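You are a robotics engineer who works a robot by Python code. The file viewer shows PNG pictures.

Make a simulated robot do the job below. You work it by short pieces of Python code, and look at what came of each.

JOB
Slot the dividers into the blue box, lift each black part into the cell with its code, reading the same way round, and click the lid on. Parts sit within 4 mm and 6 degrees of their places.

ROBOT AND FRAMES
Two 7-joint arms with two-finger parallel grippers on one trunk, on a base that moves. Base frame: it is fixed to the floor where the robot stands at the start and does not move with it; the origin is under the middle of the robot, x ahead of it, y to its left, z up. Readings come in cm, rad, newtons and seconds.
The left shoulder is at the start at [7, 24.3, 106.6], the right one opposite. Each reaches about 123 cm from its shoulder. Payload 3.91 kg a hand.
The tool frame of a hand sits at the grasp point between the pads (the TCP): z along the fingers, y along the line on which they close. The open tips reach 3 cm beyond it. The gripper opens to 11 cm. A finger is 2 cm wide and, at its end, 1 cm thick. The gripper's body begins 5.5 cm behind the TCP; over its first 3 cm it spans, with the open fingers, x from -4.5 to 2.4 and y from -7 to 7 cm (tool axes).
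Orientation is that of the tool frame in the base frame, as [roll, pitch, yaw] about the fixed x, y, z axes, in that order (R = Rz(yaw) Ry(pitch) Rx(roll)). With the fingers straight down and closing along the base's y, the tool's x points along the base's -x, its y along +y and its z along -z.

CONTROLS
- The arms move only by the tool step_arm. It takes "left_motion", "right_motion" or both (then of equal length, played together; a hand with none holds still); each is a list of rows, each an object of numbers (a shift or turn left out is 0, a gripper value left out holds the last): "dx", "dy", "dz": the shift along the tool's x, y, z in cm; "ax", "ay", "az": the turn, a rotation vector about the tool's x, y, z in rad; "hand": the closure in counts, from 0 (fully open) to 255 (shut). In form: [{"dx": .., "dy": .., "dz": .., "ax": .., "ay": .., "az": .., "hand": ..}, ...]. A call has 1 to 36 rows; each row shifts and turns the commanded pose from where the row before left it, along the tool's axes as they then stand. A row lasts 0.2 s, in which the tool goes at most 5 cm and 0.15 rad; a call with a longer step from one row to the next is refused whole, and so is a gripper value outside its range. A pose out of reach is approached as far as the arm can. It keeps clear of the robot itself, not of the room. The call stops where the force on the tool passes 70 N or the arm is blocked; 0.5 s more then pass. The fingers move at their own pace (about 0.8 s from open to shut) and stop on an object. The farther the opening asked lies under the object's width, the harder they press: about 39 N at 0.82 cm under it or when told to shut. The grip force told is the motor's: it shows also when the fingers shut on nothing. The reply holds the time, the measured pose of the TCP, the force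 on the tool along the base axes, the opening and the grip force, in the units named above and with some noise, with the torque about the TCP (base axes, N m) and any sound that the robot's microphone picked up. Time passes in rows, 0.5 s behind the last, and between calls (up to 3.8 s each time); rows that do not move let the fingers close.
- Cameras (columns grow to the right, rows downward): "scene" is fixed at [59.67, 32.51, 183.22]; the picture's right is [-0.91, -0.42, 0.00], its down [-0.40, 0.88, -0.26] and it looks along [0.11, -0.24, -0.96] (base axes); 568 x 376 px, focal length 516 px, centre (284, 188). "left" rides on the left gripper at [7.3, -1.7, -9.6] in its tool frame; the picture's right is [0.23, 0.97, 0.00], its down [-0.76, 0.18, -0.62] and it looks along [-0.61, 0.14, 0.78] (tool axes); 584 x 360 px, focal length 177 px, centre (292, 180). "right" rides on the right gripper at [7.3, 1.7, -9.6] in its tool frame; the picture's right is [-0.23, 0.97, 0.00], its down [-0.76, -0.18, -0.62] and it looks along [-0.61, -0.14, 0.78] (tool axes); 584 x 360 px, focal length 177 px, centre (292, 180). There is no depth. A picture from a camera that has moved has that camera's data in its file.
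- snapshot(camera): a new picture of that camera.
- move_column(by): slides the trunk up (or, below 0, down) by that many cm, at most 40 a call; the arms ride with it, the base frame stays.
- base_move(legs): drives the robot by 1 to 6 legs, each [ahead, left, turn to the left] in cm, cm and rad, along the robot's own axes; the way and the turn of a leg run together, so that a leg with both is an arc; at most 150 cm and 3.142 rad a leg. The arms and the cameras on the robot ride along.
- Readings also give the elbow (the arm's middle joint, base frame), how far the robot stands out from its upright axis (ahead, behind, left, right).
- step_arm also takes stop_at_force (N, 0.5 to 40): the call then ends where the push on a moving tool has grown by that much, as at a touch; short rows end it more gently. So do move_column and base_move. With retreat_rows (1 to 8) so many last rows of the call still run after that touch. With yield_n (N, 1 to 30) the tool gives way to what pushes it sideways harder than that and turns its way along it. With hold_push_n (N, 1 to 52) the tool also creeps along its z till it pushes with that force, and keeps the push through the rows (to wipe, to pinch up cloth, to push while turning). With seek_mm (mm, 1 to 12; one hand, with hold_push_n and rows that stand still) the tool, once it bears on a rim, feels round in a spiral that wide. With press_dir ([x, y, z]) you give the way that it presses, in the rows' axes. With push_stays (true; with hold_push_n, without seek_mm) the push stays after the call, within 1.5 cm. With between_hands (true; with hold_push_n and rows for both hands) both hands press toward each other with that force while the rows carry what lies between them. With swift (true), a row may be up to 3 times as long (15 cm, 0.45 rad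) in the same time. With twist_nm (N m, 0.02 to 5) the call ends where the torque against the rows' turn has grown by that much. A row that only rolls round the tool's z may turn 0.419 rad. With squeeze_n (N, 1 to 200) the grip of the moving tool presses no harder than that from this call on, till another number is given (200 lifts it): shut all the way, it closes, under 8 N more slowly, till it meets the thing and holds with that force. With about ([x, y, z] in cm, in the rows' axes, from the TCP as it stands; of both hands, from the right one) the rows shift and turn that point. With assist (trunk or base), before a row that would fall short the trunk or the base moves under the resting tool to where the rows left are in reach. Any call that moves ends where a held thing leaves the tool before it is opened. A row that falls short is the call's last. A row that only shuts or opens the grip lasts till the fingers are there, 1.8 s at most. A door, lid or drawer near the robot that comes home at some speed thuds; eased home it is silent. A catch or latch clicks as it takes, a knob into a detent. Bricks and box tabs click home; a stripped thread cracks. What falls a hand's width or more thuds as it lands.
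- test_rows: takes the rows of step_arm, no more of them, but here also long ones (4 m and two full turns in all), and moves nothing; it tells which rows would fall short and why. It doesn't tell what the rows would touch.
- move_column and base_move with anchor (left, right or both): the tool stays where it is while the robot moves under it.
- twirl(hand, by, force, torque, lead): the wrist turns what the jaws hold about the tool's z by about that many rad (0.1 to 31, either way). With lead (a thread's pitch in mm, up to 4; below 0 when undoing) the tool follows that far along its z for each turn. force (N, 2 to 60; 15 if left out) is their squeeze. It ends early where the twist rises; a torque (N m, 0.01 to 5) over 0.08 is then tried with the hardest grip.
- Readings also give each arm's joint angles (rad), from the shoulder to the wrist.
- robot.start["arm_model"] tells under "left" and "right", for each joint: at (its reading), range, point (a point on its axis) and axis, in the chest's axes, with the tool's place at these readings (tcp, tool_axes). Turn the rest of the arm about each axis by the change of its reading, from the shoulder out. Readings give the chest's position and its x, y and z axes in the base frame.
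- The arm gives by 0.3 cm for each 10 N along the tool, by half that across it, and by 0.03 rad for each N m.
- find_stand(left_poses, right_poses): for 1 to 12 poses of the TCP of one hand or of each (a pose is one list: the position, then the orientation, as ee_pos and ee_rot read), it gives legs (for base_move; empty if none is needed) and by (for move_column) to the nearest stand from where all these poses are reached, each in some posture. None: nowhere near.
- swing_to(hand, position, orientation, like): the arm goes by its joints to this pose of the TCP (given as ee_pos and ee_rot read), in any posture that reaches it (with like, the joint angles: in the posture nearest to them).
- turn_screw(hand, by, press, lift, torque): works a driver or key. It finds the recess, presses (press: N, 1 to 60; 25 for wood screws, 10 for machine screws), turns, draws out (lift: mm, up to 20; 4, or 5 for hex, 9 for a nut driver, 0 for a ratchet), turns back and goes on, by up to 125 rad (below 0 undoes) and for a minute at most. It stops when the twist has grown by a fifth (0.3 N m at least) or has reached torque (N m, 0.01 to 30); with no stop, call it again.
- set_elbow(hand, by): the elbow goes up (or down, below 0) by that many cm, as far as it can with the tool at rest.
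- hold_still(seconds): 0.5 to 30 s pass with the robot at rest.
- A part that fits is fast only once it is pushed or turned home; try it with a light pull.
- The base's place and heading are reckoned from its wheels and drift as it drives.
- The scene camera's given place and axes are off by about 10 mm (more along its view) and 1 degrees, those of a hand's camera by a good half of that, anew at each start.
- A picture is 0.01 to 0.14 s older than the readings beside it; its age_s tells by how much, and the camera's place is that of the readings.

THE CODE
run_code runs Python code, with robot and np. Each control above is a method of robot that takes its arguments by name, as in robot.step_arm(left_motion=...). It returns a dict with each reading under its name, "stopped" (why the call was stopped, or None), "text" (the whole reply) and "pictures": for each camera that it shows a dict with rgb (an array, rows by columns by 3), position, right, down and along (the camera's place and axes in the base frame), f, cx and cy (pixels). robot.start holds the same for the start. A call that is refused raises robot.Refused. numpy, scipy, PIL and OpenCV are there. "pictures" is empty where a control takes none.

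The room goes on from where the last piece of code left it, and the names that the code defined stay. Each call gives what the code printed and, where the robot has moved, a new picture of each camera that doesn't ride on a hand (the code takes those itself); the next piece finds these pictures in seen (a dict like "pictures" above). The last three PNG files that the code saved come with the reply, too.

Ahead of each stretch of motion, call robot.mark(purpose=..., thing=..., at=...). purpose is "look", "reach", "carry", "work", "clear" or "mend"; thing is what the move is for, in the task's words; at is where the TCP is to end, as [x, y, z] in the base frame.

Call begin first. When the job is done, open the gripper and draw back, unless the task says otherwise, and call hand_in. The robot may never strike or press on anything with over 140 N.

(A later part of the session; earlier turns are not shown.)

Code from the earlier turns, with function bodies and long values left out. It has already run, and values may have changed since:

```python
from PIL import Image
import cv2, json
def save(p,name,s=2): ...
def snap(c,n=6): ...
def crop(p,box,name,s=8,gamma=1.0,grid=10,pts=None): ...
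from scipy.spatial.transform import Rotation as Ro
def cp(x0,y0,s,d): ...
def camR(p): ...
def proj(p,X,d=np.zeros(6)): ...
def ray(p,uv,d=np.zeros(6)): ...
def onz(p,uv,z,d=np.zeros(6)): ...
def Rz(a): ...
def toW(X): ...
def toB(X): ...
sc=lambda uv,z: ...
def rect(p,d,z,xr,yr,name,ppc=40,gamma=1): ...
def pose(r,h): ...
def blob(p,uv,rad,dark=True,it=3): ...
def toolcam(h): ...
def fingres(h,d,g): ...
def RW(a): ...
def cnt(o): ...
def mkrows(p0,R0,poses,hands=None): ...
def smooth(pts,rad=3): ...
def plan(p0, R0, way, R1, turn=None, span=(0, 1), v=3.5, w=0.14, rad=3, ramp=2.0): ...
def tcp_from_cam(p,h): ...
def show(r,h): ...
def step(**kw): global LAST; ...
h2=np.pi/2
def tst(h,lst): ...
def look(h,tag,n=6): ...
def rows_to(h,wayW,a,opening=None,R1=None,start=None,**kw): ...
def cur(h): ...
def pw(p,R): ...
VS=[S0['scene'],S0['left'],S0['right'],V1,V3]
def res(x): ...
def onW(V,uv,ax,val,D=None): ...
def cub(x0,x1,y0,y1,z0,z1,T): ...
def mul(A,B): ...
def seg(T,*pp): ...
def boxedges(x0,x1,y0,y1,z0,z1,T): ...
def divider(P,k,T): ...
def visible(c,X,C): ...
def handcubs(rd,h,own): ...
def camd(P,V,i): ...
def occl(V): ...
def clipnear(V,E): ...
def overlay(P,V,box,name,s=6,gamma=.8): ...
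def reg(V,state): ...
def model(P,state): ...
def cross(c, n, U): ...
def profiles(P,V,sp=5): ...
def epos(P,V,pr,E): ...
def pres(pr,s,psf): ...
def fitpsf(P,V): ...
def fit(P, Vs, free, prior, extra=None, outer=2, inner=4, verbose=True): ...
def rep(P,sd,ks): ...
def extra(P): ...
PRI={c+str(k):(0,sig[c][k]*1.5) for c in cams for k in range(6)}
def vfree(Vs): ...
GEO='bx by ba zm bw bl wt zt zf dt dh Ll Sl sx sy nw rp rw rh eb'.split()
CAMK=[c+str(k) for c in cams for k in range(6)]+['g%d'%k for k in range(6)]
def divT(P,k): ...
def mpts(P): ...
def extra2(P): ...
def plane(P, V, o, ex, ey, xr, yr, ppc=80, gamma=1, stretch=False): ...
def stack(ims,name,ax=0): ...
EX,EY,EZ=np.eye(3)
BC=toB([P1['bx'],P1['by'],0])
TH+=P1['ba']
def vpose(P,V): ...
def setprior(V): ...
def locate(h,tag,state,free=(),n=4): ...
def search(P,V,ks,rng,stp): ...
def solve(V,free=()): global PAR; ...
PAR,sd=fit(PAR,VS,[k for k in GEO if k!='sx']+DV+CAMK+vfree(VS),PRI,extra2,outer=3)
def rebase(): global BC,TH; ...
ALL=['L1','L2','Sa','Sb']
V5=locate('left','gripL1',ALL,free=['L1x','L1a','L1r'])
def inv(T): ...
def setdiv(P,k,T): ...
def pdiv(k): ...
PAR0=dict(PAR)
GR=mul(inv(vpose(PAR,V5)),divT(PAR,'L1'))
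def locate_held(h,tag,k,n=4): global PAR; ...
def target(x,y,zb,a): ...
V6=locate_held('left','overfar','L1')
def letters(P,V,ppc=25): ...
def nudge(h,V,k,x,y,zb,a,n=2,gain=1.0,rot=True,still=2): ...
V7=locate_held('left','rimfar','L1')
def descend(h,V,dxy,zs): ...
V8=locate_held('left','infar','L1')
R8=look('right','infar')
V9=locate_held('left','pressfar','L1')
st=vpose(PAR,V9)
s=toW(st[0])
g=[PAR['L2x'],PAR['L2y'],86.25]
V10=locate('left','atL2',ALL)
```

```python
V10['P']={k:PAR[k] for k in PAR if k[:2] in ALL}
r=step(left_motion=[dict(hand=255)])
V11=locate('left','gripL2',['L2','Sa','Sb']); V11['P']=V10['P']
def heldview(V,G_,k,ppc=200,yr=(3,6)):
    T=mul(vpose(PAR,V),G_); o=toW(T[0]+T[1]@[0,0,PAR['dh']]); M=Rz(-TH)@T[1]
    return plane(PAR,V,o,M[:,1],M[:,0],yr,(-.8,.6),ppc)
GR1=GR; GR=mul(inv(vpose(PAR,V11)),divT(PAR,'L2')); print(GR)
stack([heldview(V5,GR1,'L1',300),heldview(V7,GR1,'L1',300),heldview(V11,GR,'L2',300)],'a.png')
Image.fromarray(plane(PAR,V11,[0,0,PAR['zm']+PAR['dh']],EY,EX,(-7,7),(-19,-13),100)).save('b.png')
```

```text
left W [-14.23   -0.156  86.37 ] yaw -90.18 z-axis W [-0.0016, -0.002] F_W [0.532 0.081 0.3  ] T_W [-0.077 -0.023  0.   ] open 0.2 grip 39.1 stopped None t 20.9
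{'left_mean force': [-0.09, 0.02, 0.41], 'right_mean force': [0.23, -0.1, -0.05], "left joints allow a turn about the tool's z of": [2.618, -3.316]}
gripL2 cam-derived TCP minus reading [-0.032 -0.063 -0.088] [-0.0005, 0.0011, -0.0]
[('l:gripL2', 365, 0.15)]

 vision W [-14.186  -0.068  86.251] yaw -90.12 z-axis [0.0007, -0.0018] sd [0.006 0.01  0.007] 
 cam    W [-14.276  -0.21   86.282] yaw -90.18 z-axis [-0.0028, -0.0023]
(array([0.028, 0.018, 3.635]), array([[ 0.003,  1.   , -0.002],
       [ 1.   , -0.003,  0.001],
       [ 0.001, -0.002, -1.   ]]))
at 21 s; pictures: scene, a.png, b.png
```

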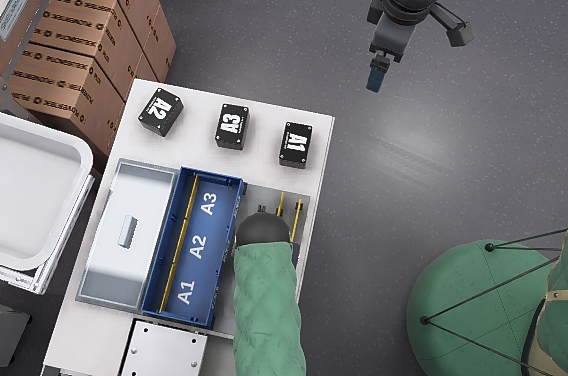

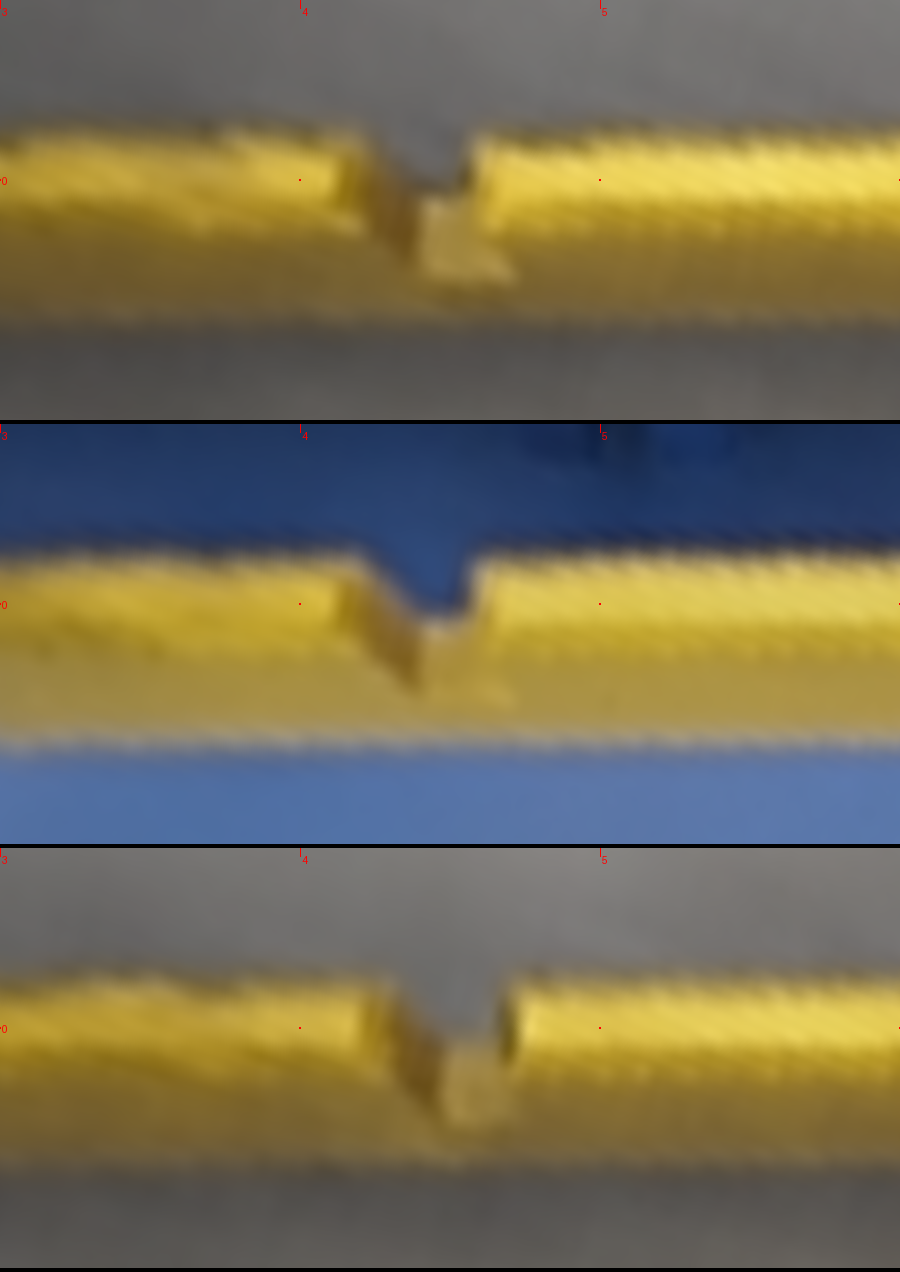

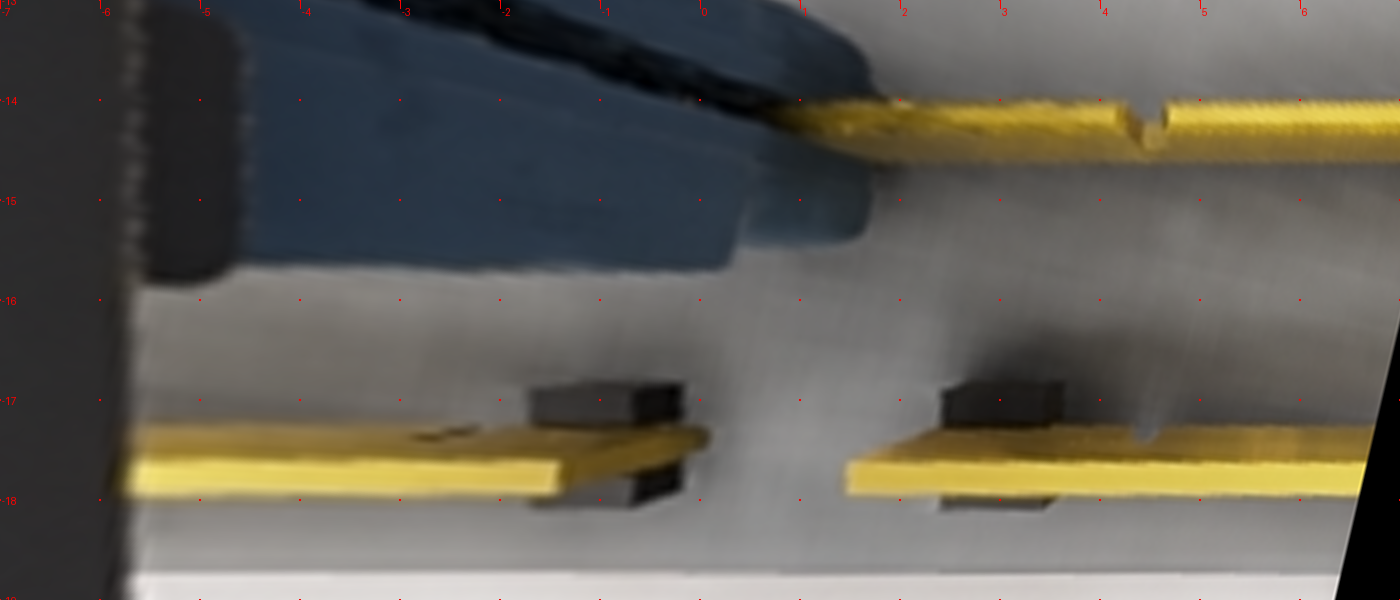

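```python
GR=(GR[0]+[0.09,0.015,0],GR[1])
st=vpose(PAR,V11); st=(st[0]-0.09*Rz(TH)[:,1],st[1]); s=toW(st[0])
tp,tR=target(-3.09,-0.04,87.8,0); w=toW(tp); print(w)
robot.mark(purpose='carry',thing='second long divider',at=target(-3.09,0,82.99,0)[0].tolist())
r=step(left_motion=rows_to('left',[[s[0],s[1],93.2],[w[0],w[1],93.2],w],0,R1=tR,start=st,v=3,rad=2.2)+[{},{},{}])
V12=locate_held('left','overnear','L2')
print({k:v[0].round(2).tolist() for k,v in letters(PAR,V12).items()})
overlay(PAR,V12,(60,0,520,250),'a.png',4)
```

```text
[-3.126 -0.151 91.435]
left W [-3.112 -0.122 91.38 ] yaw -90.18 z-axis W [0.0026, -0.0] F_W [-0.75  -0.133  0.6  ] T_W [-0.015  0.024 -0.02 ] open 0.2 grip 38.8 stopped None t 23.4
{'left_mean force': [0.41, 0.3, -0.17], 'right_mean force': [0.11, -0.34, 0.13], "left joints allow a turn about the tool's z of": [2.443, -3.491]}
overnear cam-derived TCP minus reading [-0.02  -0.008  0.096] [-0.0005, 0.0006, -0.0011]
[('l:overnear', 424, 0.21)]

 vision W [-3.128  0.004 91.35 ] yaw -90.05 z-axis [0.0028, 0.001] sd [0.005 0.007 0.005] 
 cam    W [-3.133 -0.126 91.476] yaw -90.24 z-axis [0.0019, -0.0003]
 L2: x -3.084 y 0.125 bottom z 87.72 yaw 0.0016 pitch 0.0028 roll -0.0021
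{'n1': [-0.12, 7.54], 'A2': [-0.11, 0.97]}
at 23 s; pictures: scene, a.png
```

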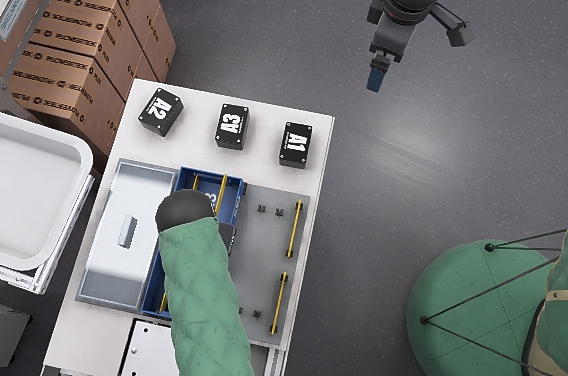

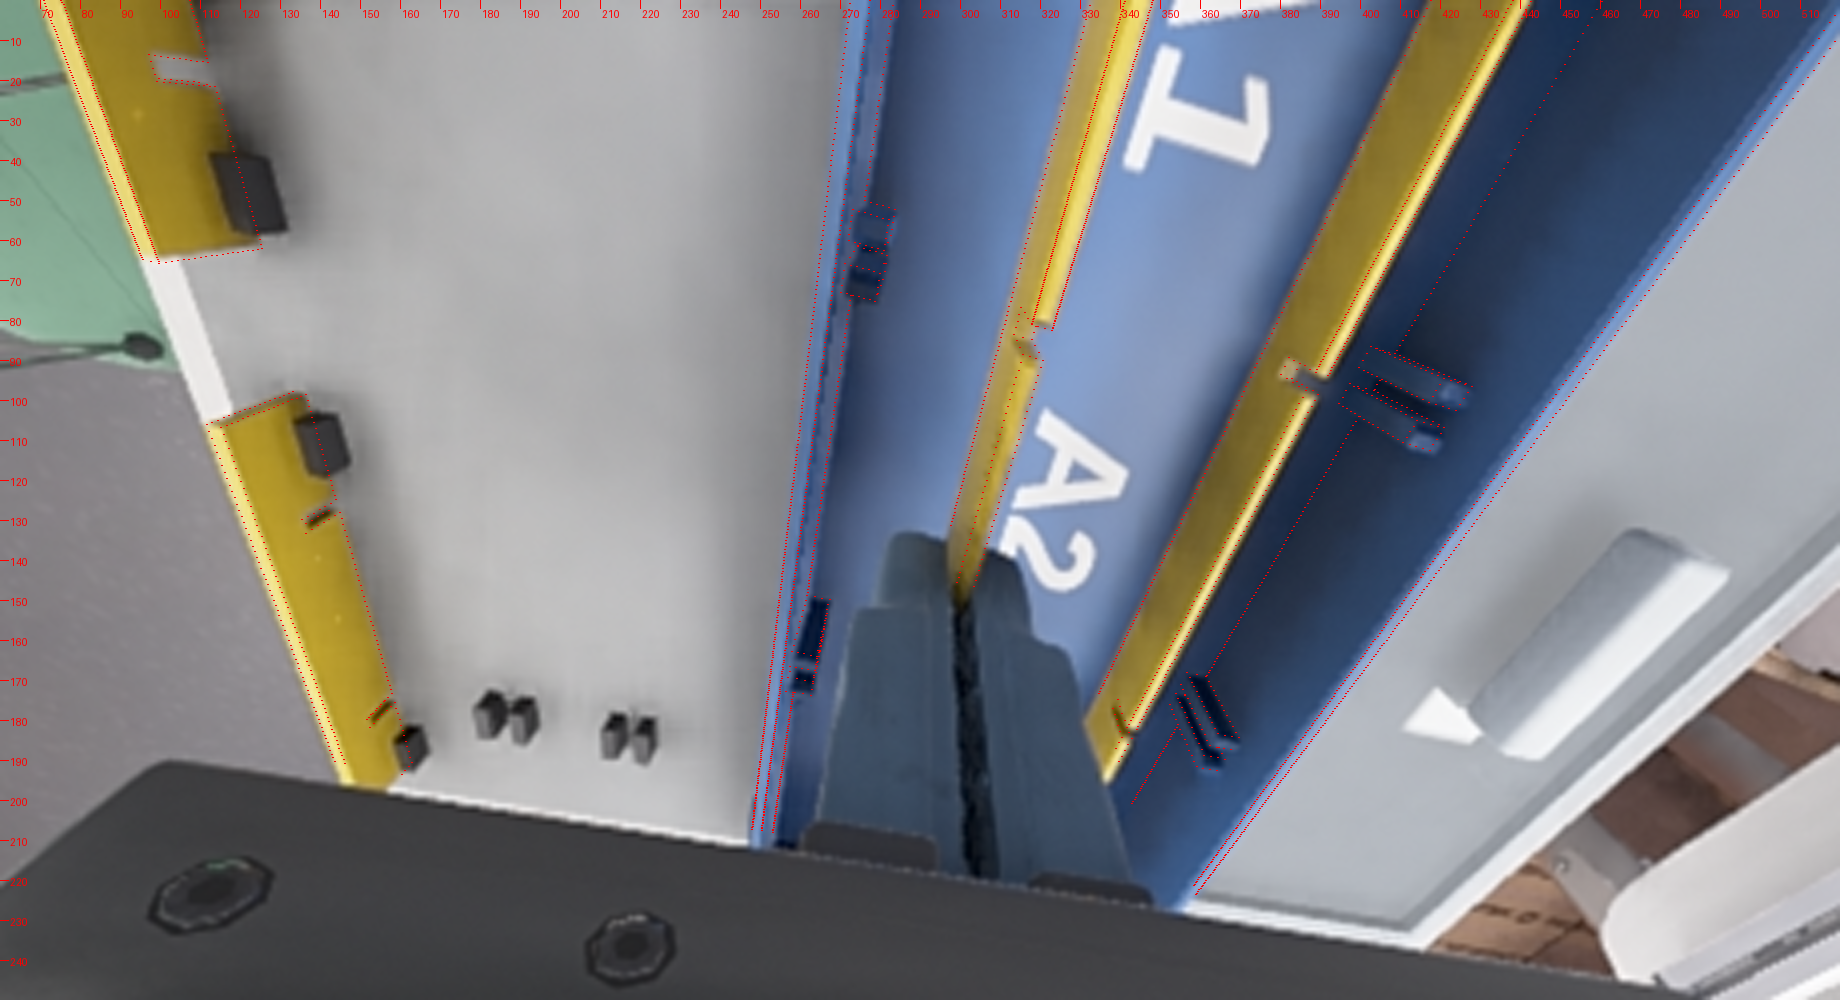

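```python
def keep(V): V['P']={k:PAR[k] for k in PAR if k[:2] in ALL}
keep(V12)
r=step(left_motion=descend('left',V12,[0.0,-0.12],[0,0.0,0.1,0.3,0.6,1.0,1.4,1.7,2.0,2.4,2.8,3.2,3.6,4.0,4.3,4.6,4.8,5.0,5.15,5.3]),stop_at_force=6)
V13=locate_held('left','innear','L2'); keep(V13)
overlay(PAR,V13,(60,0,520,250),'a.png',4)
```

```text
left W [-3.217 -0.221 86.71 ] yaw -90.18 z-axis W [0.0006, -0.001] F_W [0.406 0.419 1.9  ] T_W [-0.019 -0.037  0.03 ] open 0.2 grip 39.0 stopped stopped in row 19 (left hand): the force on the tool changed by as much as was asked; the commanded pose now lies on the row's line, as far along as the tool got t 27.8
{"left joints allow a turn about the tool's z of": [2.443, -3.491], 'stopped in row 19 (left hand)': "the force on the tool changed by as much as was asked; the commanded pose now lies on the row's line, as far along as the tool got"}
innear cam-derived TCP minus reading [ 0.017 -0.093 -0.028] [-0.0015, -0.001, 0.0016]
[('l:innear', 476, 0.22)]

 vision W [-3.138 -0.129 86.62 ] yaw -90.06 z-axis [0.0015, -0.0004] sd [0.002 0.005 0.002] 
 cam    W [-3.221 -0.315 86.682] yaw -90.09 z-axis [0.0012, -0.0027]
 L2: x -3.099 y -0.013 bottom z 82.99 yaw 0.0015 pitch 0.0014 roll -0.0008
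at 28 s; pictures: scene, a.png
```

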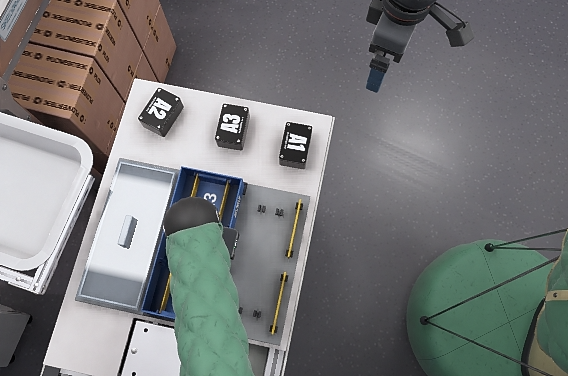

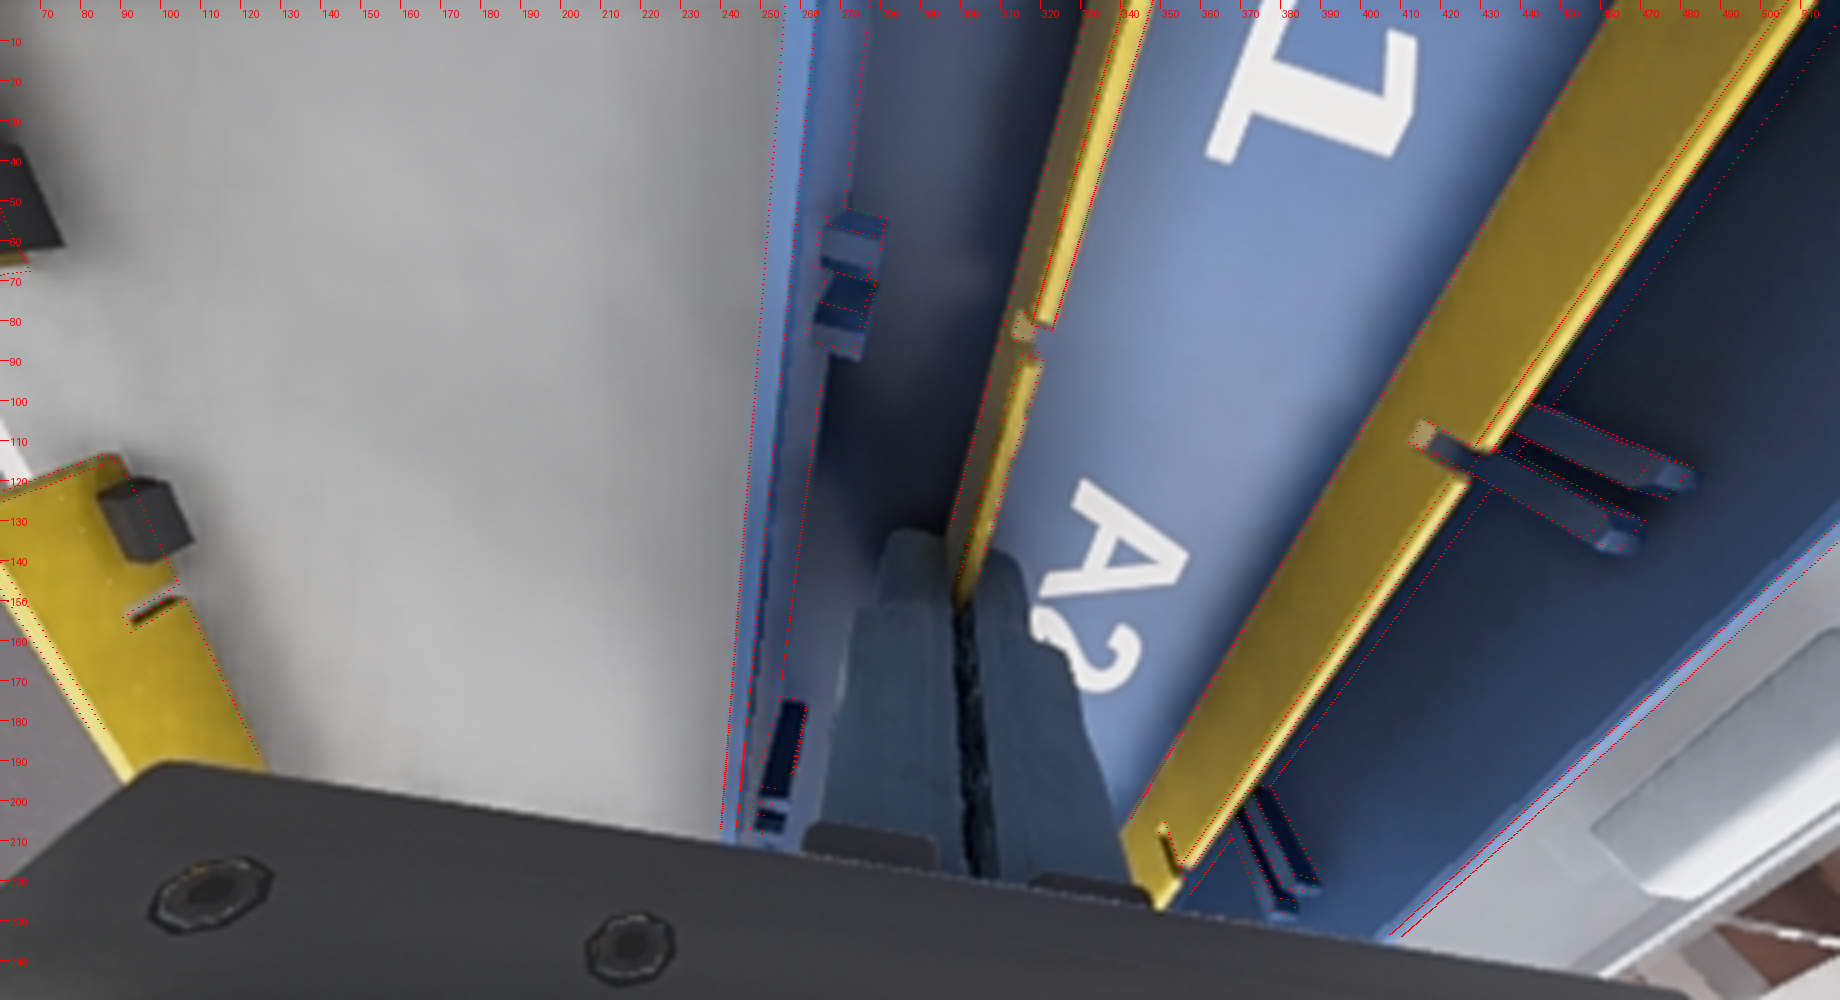

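```python
PAR.update(L2x=-3.09,L2a=0.,L2t=0.,L2r=0.,Say=-7.19,Sby=7.19,Saa=0.,Sba=0.)
st=vpose(PAR,V13); s=toW(st[0]); g=[PAR['Sax']-0.02,PAR['Say'],86.25]
robot.mark(purpose='clear',thing='second long divider',at=st[0].tolist())
r=step(left_motion=[dict(hand=cnt(1.8))])
robot.mark(purpose='reach',thing='first short divider',at=toB(g).tolist())
r=step(left_motion=rows_to('left',[[s[0],s[1],93.4],[g[0],g[1],92.6],g],-h2,start=st,v=3,rad=2.5)+[{},{}])
V14=locate('left','atSa',ALL); keep(V14)
overlay(PAR,V14,(180,0,584,250),'a.png',4)
```

```text
left W [-3.121  0.014 86.56 ] yaw -90.18 z-axis W [0.0006, -0.001] F_W [ 0.269 -0.166 -0.4  ] T_W [ 0.007 -0.012 -0.02 ] open 1.8 grip 0.0 stopped None t 28.4
{'left_mean force': [0.13, 0.07, 0.78], 'right_mean force': [0.25, -0.38, 0.06], "left joints allow a turn about the tool's z of": [2.443, -3.491]}
left W [-17.743  -7.243  86.39 ] yaw -90.18 z-axis W [0.0006, -0.0] F_W [ 0.909  0.815 -0.1  ] T_W [ 0.005 -0.022  0.03 ] open 1.8 grip 0.3 stopped None t 31.3
{'left_mean force': [0.32, 0.08, -0.02], 'right_mean force': [0.38, 0.18, 0.04], "left joints allow a turn about the tool's z of": [2.793, -3.142]}
atSa cam-derived TCP minus reading [-0.106 -0.064 -0.069] [-0.0011, -0.0009, 0.0001]
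[('l:atSa', 198, 0.22)]

 vision W [-17.755  -7.182  86.284] yaw -90.23 z-axis [0.0001, 0.0008] sd [0.008 0.018 0.014] 
 cam    W [-17.861  -7.282  86.321] yaw -90.17 z-axis [0.0012, -0.0012]
at 31 s; pictures: scene, a.png
```

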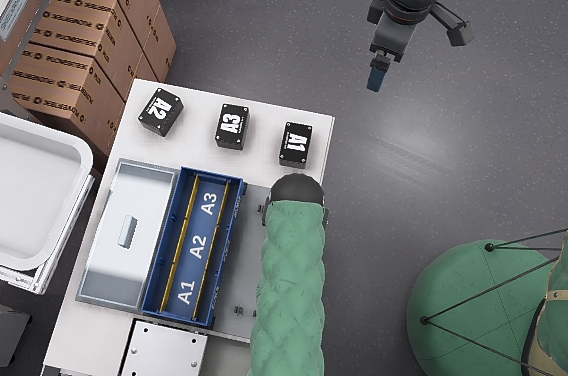

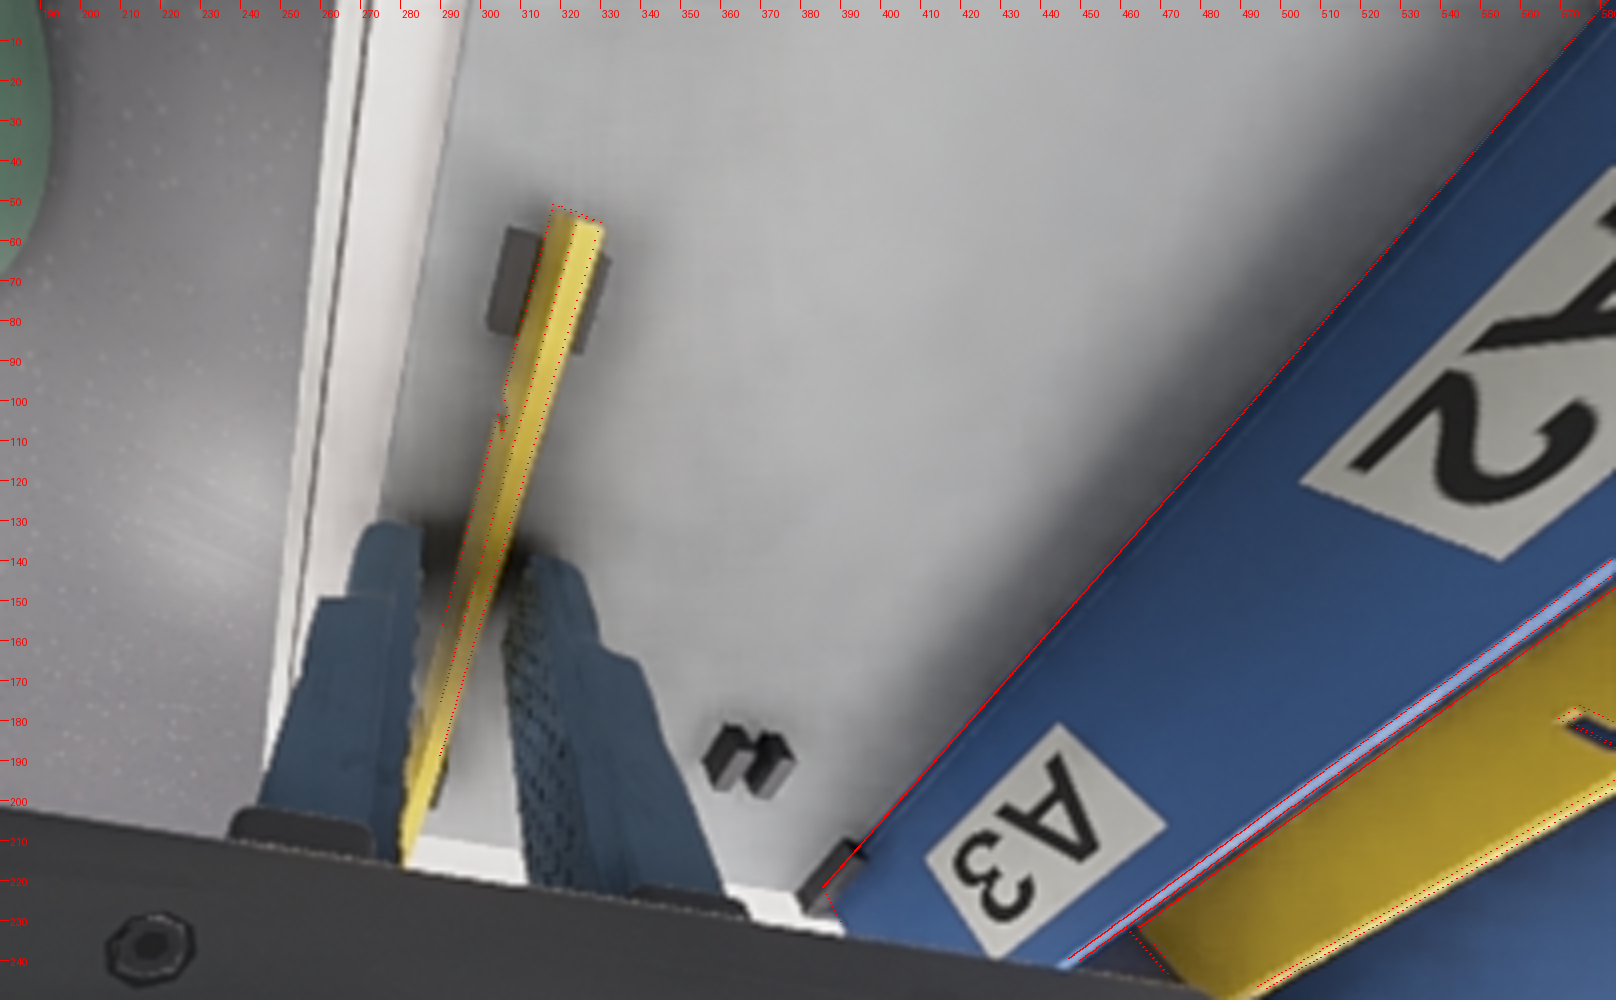

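```python
r=step(left_motion=[dict(hand=255)])
V15=locate('left','gripSa',ALL); keep(V15)
GR2=GR; GR=mul(inv(vpose(PAR,V15)),divT(PAR,'Sa')); print(GR)
stack([heldview(V11,GR2,'L2',300,(2,7)),heldview(V15,GR,'Sa',300,(2,7))],'a.png')
```

```text
left W [-17.804  -7.372  86.46 ] yaw -90.06 z-axis W [-0.0036, -0.001] F_W [0.36  0.224 0.5  ] T_W [-0.014 -0.017 -0.01 ] open 0.21 grip 39.0 stopped None t 31.9
{'left_mean force': [-0.19, -0.07, 0.22], 'right_mean force': [-0.13, -0.04, 0.04], "left joints allow a turn about the tool's z of": [2.793, -3.142]}
gripSa cam-derived TCP minus reading [-0.127  0.007  0.02 ] [-0.0005, -0.0018, -0.0008]
[('l:gripSa', 209, 0.21)]

 vision W [-17.776  -7.253  86.399] yaw -90.13 z-axis [-0.0023, 0.0005] sd [0.008 0.018 0.015] 
 cam    W [-17.926  -7.337  86.48 ] yaw -90.11 z-axis [-0.002, -0.0018]
(array([0.061, 0.034, 3.783]), array([[ 0.002,  1.   ,  0.001],
       [ 1.   , -0.002, -0.002],
       [-0.002,  0.001, -1.   ]]))
at 32 s; pictures: scene, a.png
```

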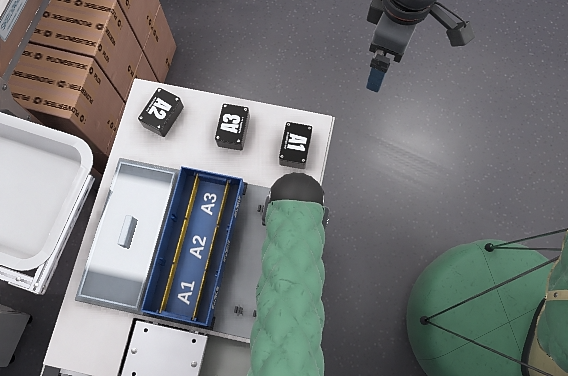

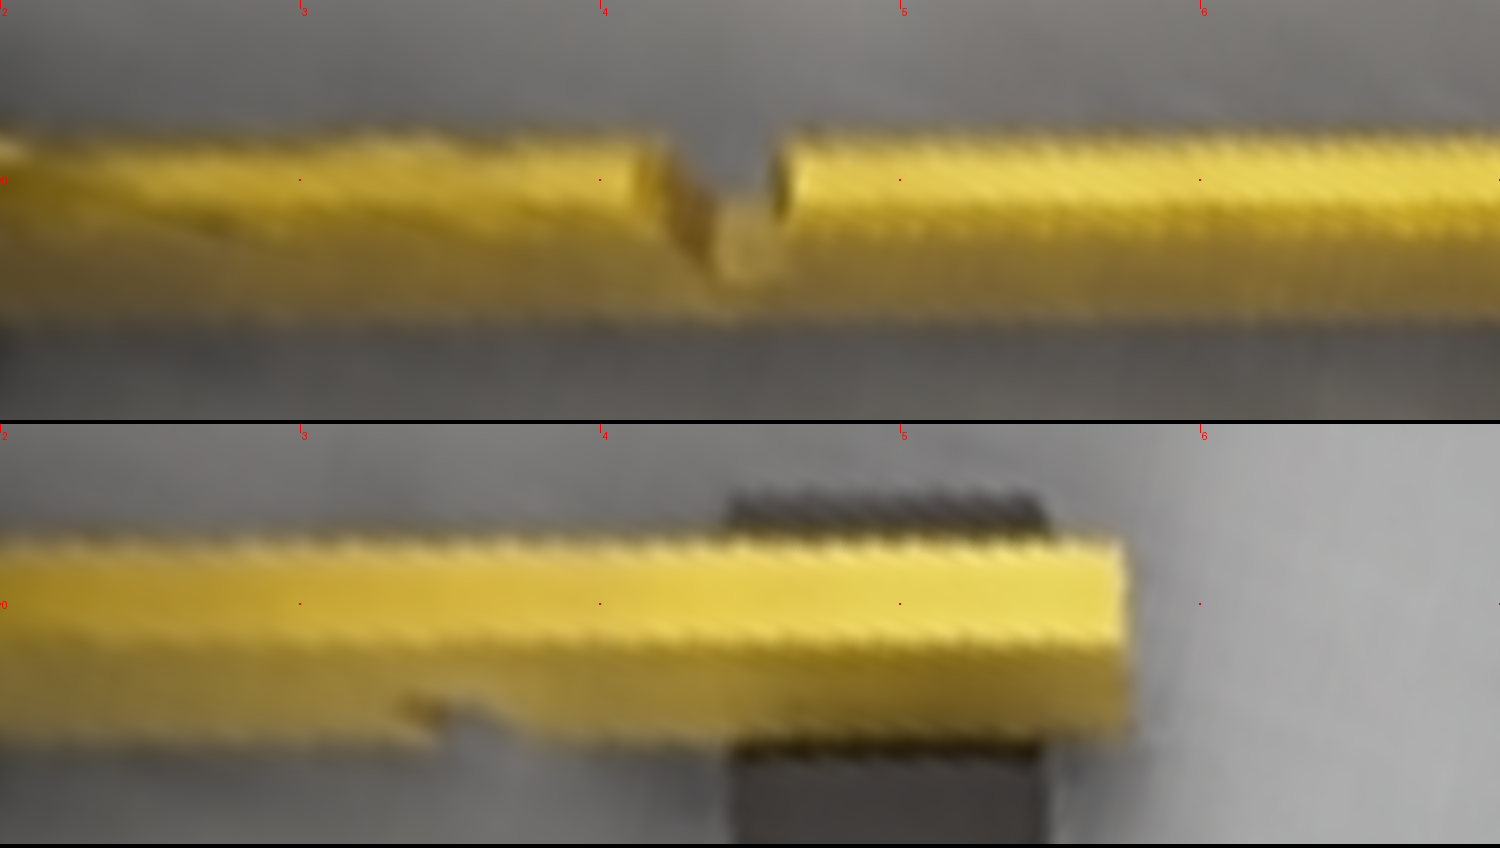

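```python
_div0=divider
def divider(P,k,T):
    return _div0(dict(P,dt=P['ds']) if k[0]=='S' else dict(P,nw=0.39),k,T)
PAR.update(ds=0.34,dt=0.24)
GR=(GR[0]+[-0.01,0.02,0],GR[1])
st=vpose(PAR,V15); s=toW(st[0])
tp,tR=target(0,-4.42,87.9,h2); w=toW(tp); print(w)
robot.mark(purpose='carry',thing='first short divider',at=target(0,-4.4,82.99,h2)[0].tolist())
rows=rows_to('left',[[s[0],s[1],93.8],[w[0],w[1],93.6],w],0,R1=tR,start=st,v=3,rad=2.5,span=(0.14,0.88))+[{},{},{}]
print(len(rows),robot.test_rows(left_motion=rows)['text'])
r=step(left_motion=rows)
V16=locate_held('left','overSa','Sa'); keep(V16)
print({k:v[0].round(2).tolist() for k,v in letters(PAR,V16).items()})
overlay(PAR,V16,(100,0,584,250),'a.png',4)
```

```text
[ 0.053 -4.466 91.683]
19 every row is in reach
left W [-0.135 -4.483 91.55 ] yaw -0.04 z-axis W [0.005, 0.0006] F_W [-0.097  0.023  0.3  ] T_W [ 0.005  0.019 -0.03 ] open 0.21 grip 39.6 stopped None t 35.9
{'left_mean force': [0.16, -0.23, 0.02], 'right_mean force': [0.01, -0.15, -0.01], "left joints allow a turn about the tool's z of": [4.014, -1.92]}
overSa cam-derived TCP minus reading [0.095 0.055 0.074] [0.0034, -0.0007, -0.0014]
[('l:overSa', 586, 0.21)]

 vision W [-0.076 -4.439 91.544] yaw -0.04 z-axis [0.007, 0.0037] sd [0.01  0.008 0.003] 
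 cam    W [-0.03  -4.451 91.624] yaw -0.12 z-axis [0.0065, 0.0037]
 Sa: x -0.100 y -4.370 bottom z 87.76 yaw 1.5724 pitch -0.0075 roll -0.0060
{'n1': [-0.07, 7.63], 'A1': [-0.05, 9.9], 'A2': [-0.07, 1.03], 'n3': [0.04, -10.17], 'A3': [-0.04, -7.83]}
at 36 s; pictures: scene, a.png
```

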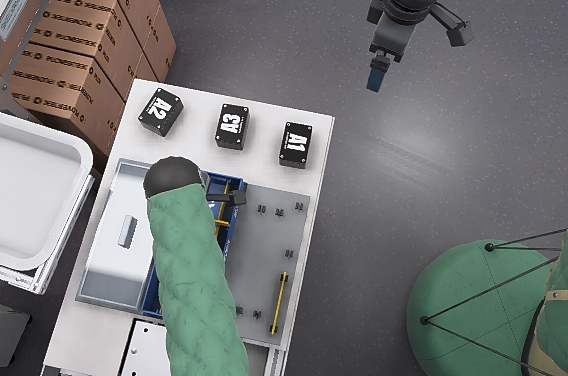

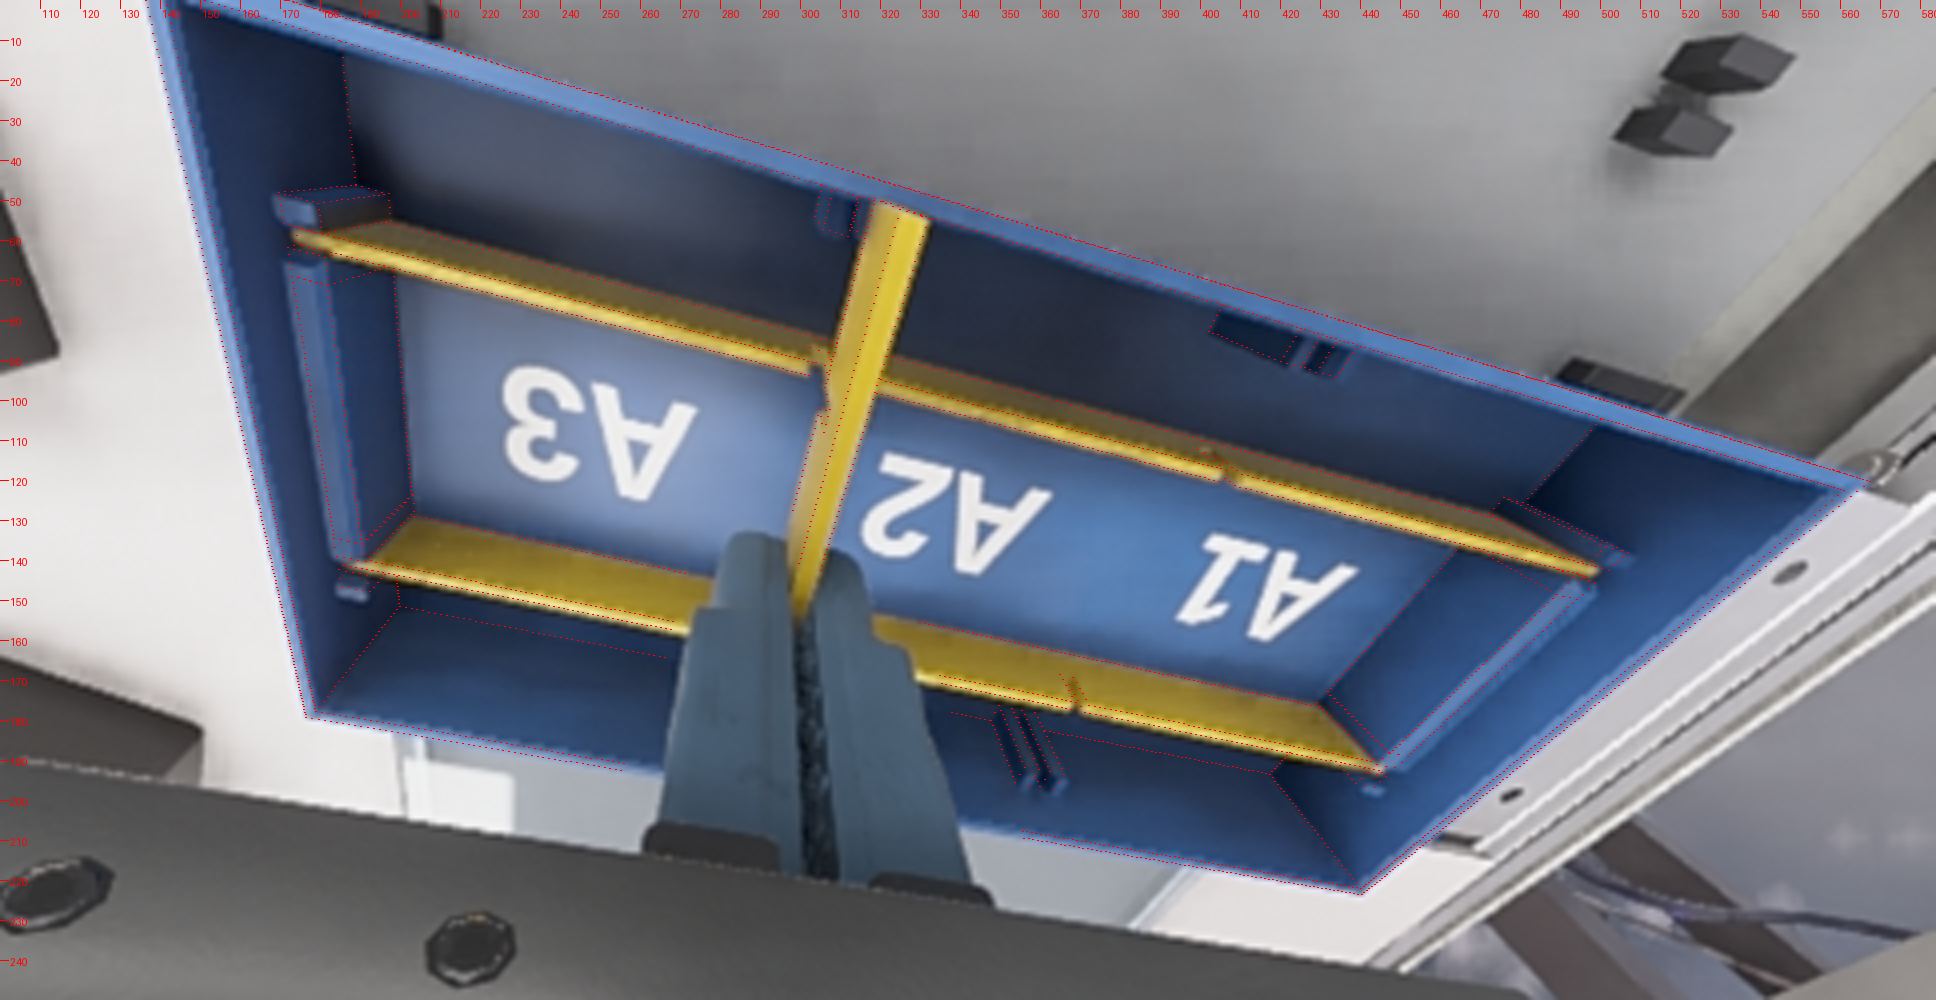

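```python
AL={'L1':'La','L2':'Lb','Sa':'Sc','Sb':'Sd'}
for k,a in AL.items():
    for q in 'xyaztr': PAR[a+q]=PAR0[k+q]; PRI[a+q]=(PAR0[k+q],0.3)
PAR['Lar']=0.
for k in('L1','L2'):
    for q in 'xyaz': PRI[k+q]=(PAR[k+q],0.05)
def maskheld(V,k):
    Q=dict(PAR);Q.update(V['P']); _,E=divider(Q,k,divT(Q,k)); E,ok=clipnear(V,np.array(E)); uv=proj(V,E[ok].reshape(-1,3),camd(PAR,V,0))
    m=np.zeros(V['rgb'].shape[:2],np.uint8); cv2.fillConvexPoly(m,cv2.convexHull(uv.astype(np.int32)),1); return cv2.dilate(m,np.ones((7,7),np.uint8))>0
GV=[dict(V,state=('La','Lb','Sc','Sd')) for V in VS]+[dict(V,state=('Lb','Sc','Sd'),mask=maskheld(V,'L1')) for V in(V6,V8)]+[dict(V10,state=('L1','Lb','Sc','Sd')),dict(V12,state=('L1','Sc','Sd'),mask=maskheld(V12,'L2')),dict(V13,state=('L1','L2','Sc','Sd')),dict(V14,state=('L1','L2','Sc','Sd')),dict(V16,state=('L1','L2','Sd'),mask=maskheld(V16,'Sa'))]
def extra3(P): return extra2(dict(P,**{k+q:P[a+q] for k,a in AL.items() for q in 'xyaztr'}))
DV2=[a+q for a in AL.values() for q in 'xya']+[k+q for k in('L1','L2') for q in 'xyaz']
P2,sd=fit(dict(PAR,zf=82.95),GV,[k for k in GEO if k!='sx']+['ds']+DV2+CAMK+vfree(GV),PRI,extra3,outer=3)
rep(P2,sd,GEO+['ds']);rep(P2,sd,DV2);rep(P2,sd,CAMK)
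OLD=(dict(PAR),BC.copy(),TH)
def camT(P,V):
    d=camd(P,V,0); R=camR(V); return V['position']+R@d[:3],R@Ro.from_rotvec(d[3:]).as_matrix()
inCam=mul(inv(camT(PAR,V16)),mul(vpose(PAR,V16),GR))
PAR=P2; rebase(); GR=mul(inv(vpose(PAR,V16)),mul(camT(PAR,V16),inCam)); print(GR[0])
setdiv(PAR,'Sa',mul(vpose(PAR,V16),GR)); pdiv('Sa'); keep(V16)
for V in GV[1:]: print(V['tag'],'vision',pw(*vpose(PAR,V)),'| read',pw(*pose(V.get('read',robot.start),V['cam'])))
print({k:v[0].round(2).tolist() for k,v in letters(PAR,V16).items()})
stack([plane(PAR,V16,[0,0,PAR['zt']],EY,EX,(-6.5,-2.5),(-7,-2),200,.7),plane(PAR,V16,[0,0,85.45],EY,EX,(-6.5,-2.5),(-7,-2),200,.7)],'a.png',1)
```

```text
[('s:start', 184, 0.14), ('l:start', 104, 0.13), ('r:start', 271, 0.11), ('l:way1', 178, 0.11), ('l:aboveL1b', 401, 0.14), ('l:atL1', 470, 0.15), ('l:overfar', 378, 0.14), ('l:infar', 315, 0.13), ('l:atL2', 369, 0.13), ('l:overnear', 414, 0.15), ('l:innear', 544, 0.15), ('l:atSa', 201, 0.14), ('l:overSa', 586, 0.19)]
bx=-0.02±0.02  by=-0.10±0.02  ba=-0.0001±0.0011  zm=82.65±0.06  bw=6.07±0.01  bl=13.96±0.02  wt=0.2344±0.0009  zt=87.57±0.06  zf=82.92±0.06  dt=0.2305±0.0014  dh=2.52±0.00  Ll=13.61±0.02  Sl=5.72±0.01  sy=4.39±0.01  nw=0.3501±0.0037  rp=0.64±0.01  rw=0.4162±0.0031  rh=2.82±0.01  eb=0.62±0.01  ds=0.3241±0.0017
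Lax=-10.55±0.01  Lay=-0.01±0.02  Laa=0.0002±0.0005  Lbx=-14.15±0.01  Lby=0.01±0.01  Lba=-0.0004±0.0004  Scx=-17.74±0.02  Scy=-7.16±0.01  Sca=-0.0012±0.0007  Sdx=-17.74±0.02  Sdy=7.20±0.01  Sda=-0.0004±0.0007  L1x=3.07±0.01  L1y=-0.07±0.01  L1a=0.0019±0.0003  L1z=0.43±0.01  L2x=-3.12±0.01  L2y=-0.01±0.05  L2a=-0.0011±0.0002  L2z=0.54±0.04
scene0=-0.50±0.25  scene1=0.01±0.34  scene2=0.99±0.12  scene3=0.0129±0.0034  scene4=0.0046±0.0025  scene5=-0.0070±0.0013  left0=-0.26±0.01  left1=0.40±0.03  left2=1.67±0.04  left3=-0.0025±0.0003  left4=0.0000±0.0007  left5=-0.0028±0.0009  right0=0.27±0.02  right1=-0.40±0.04  right2=-0.31±0.05  right3=0.0065±0.0013  right4=-0.0092±0.0012  right5=-0.0045±0.0011  g0=2.99±0.05  g1=0.95±0.01  g2=2.31±0.03  g3=-6.24±0.06  g4=2.47±0.02  g5=4.51±0.03
BC [82.009 24.125  0.   ] TH 0.22925096331264433
[0.047 0.051 3.789]
 Sa: x -0.090 y -4.343 bottom z 87.80 yaw 1.5717 pitch -0.0084 roll -0.0048
start vision W [-18.825  22.115 110.062] yaw -13.22 z-axis [-0.0003, -0.0004] | read W [-18.801  22.219 110.05 ] yaw -13.10 z-axis [0.0001, 0.0006]
start vision W [-27.256 -32.003 112.84 ] yaw -13.13 z-axis [-0.0006, -0.0013] | read W [-27.25  -32.072 112.8  ] yaw -13.10 z-axis [-0.0004, -0.0016]
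way1 vision W [-13.545   8.157  99.829] yaw -47.93 z-axis [-0.0023, -0.0053] | read W [-13.681   8.075  99.73 ] yaw -47.78 z-axis [-0.0028, -0.0052]
aboveL1b vision W [-10.348   0.158  92.912] yaw -90.17 z-axis [0.0056, 0.0049] | read W [-10.313   0.245  92.86 ] yaw -90.17 z-axis [0.0056, 0.007]
atL1 vision W [-10.459   0.041  86.365] yaw -90.13 z-axis [-0.0039, -0.0028] | read W [-10.486   0.162  86.3  ] yaw -90.17 z-axis [-0.0016, -0.002]
overfar vision W [ 3.038  0.183 91.653] yaw -90.20 z-axis [0.0005, 0.0011] | read W [ 3.17   0.159 91.71 ] yaw -90.17 z-axis [-0.0004, 0.0]
infar vision W [ 3.077 -0.072 86.617] yaw -90.15 z-axis [-0.0007, -0.0023] | read W [ 3.036 -0.108 86.68 ] yaw -90.17 z-axis [-0.0004, -0.002]
atL2 vision W [-14.181  -0.01   86.278] yaw -90.20 z-axis [-0.0011, -0.0022] | read W [-14.228  -0.033  86.32 ] yaw -90.17 z-axis [-0.0004, -0.002]
overnear vision W [-3.12   0.023 91.416] yaw -90.08 z-axis [0.0024, -0.0007] | read W [-3.095 -0.022 91.38 ] yaw -90.17 z-axis [0.0026, -0.0]
innear vision W [-3.128 -0.131 86.692] yaw -90.09 z-axis [0.0004, -0.0012] | read W [-3.2   -0.121 86.71 ] yaw -90.17 z-axis [0.0006, -0.001]
atSa vision W [-17.766  -7.119  86.333] yaw -90.20 z-axis [0.0024, -0.0] | read W [-17.726  -7.144  86.39 ] yaw -90.17 z-axis [0.0006, -0.0]
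overSa vision W [-0.07  -4.402 91.591] yaw -0.06 z-axis [0.007, 0.0021] | read W [-0.118 -4.383 91.55 ] yaw -0.04 z-axis [0.005, 0.0006]
{'n1': [-0.06, 7.62], 'A1': [-0.03, 9.88], 'A2': [-0.06, 1.04], 'n3': [0.05, -10.14], 'A3': [-0.03, -7.81]}
at 36 s; pictures: a.png
```

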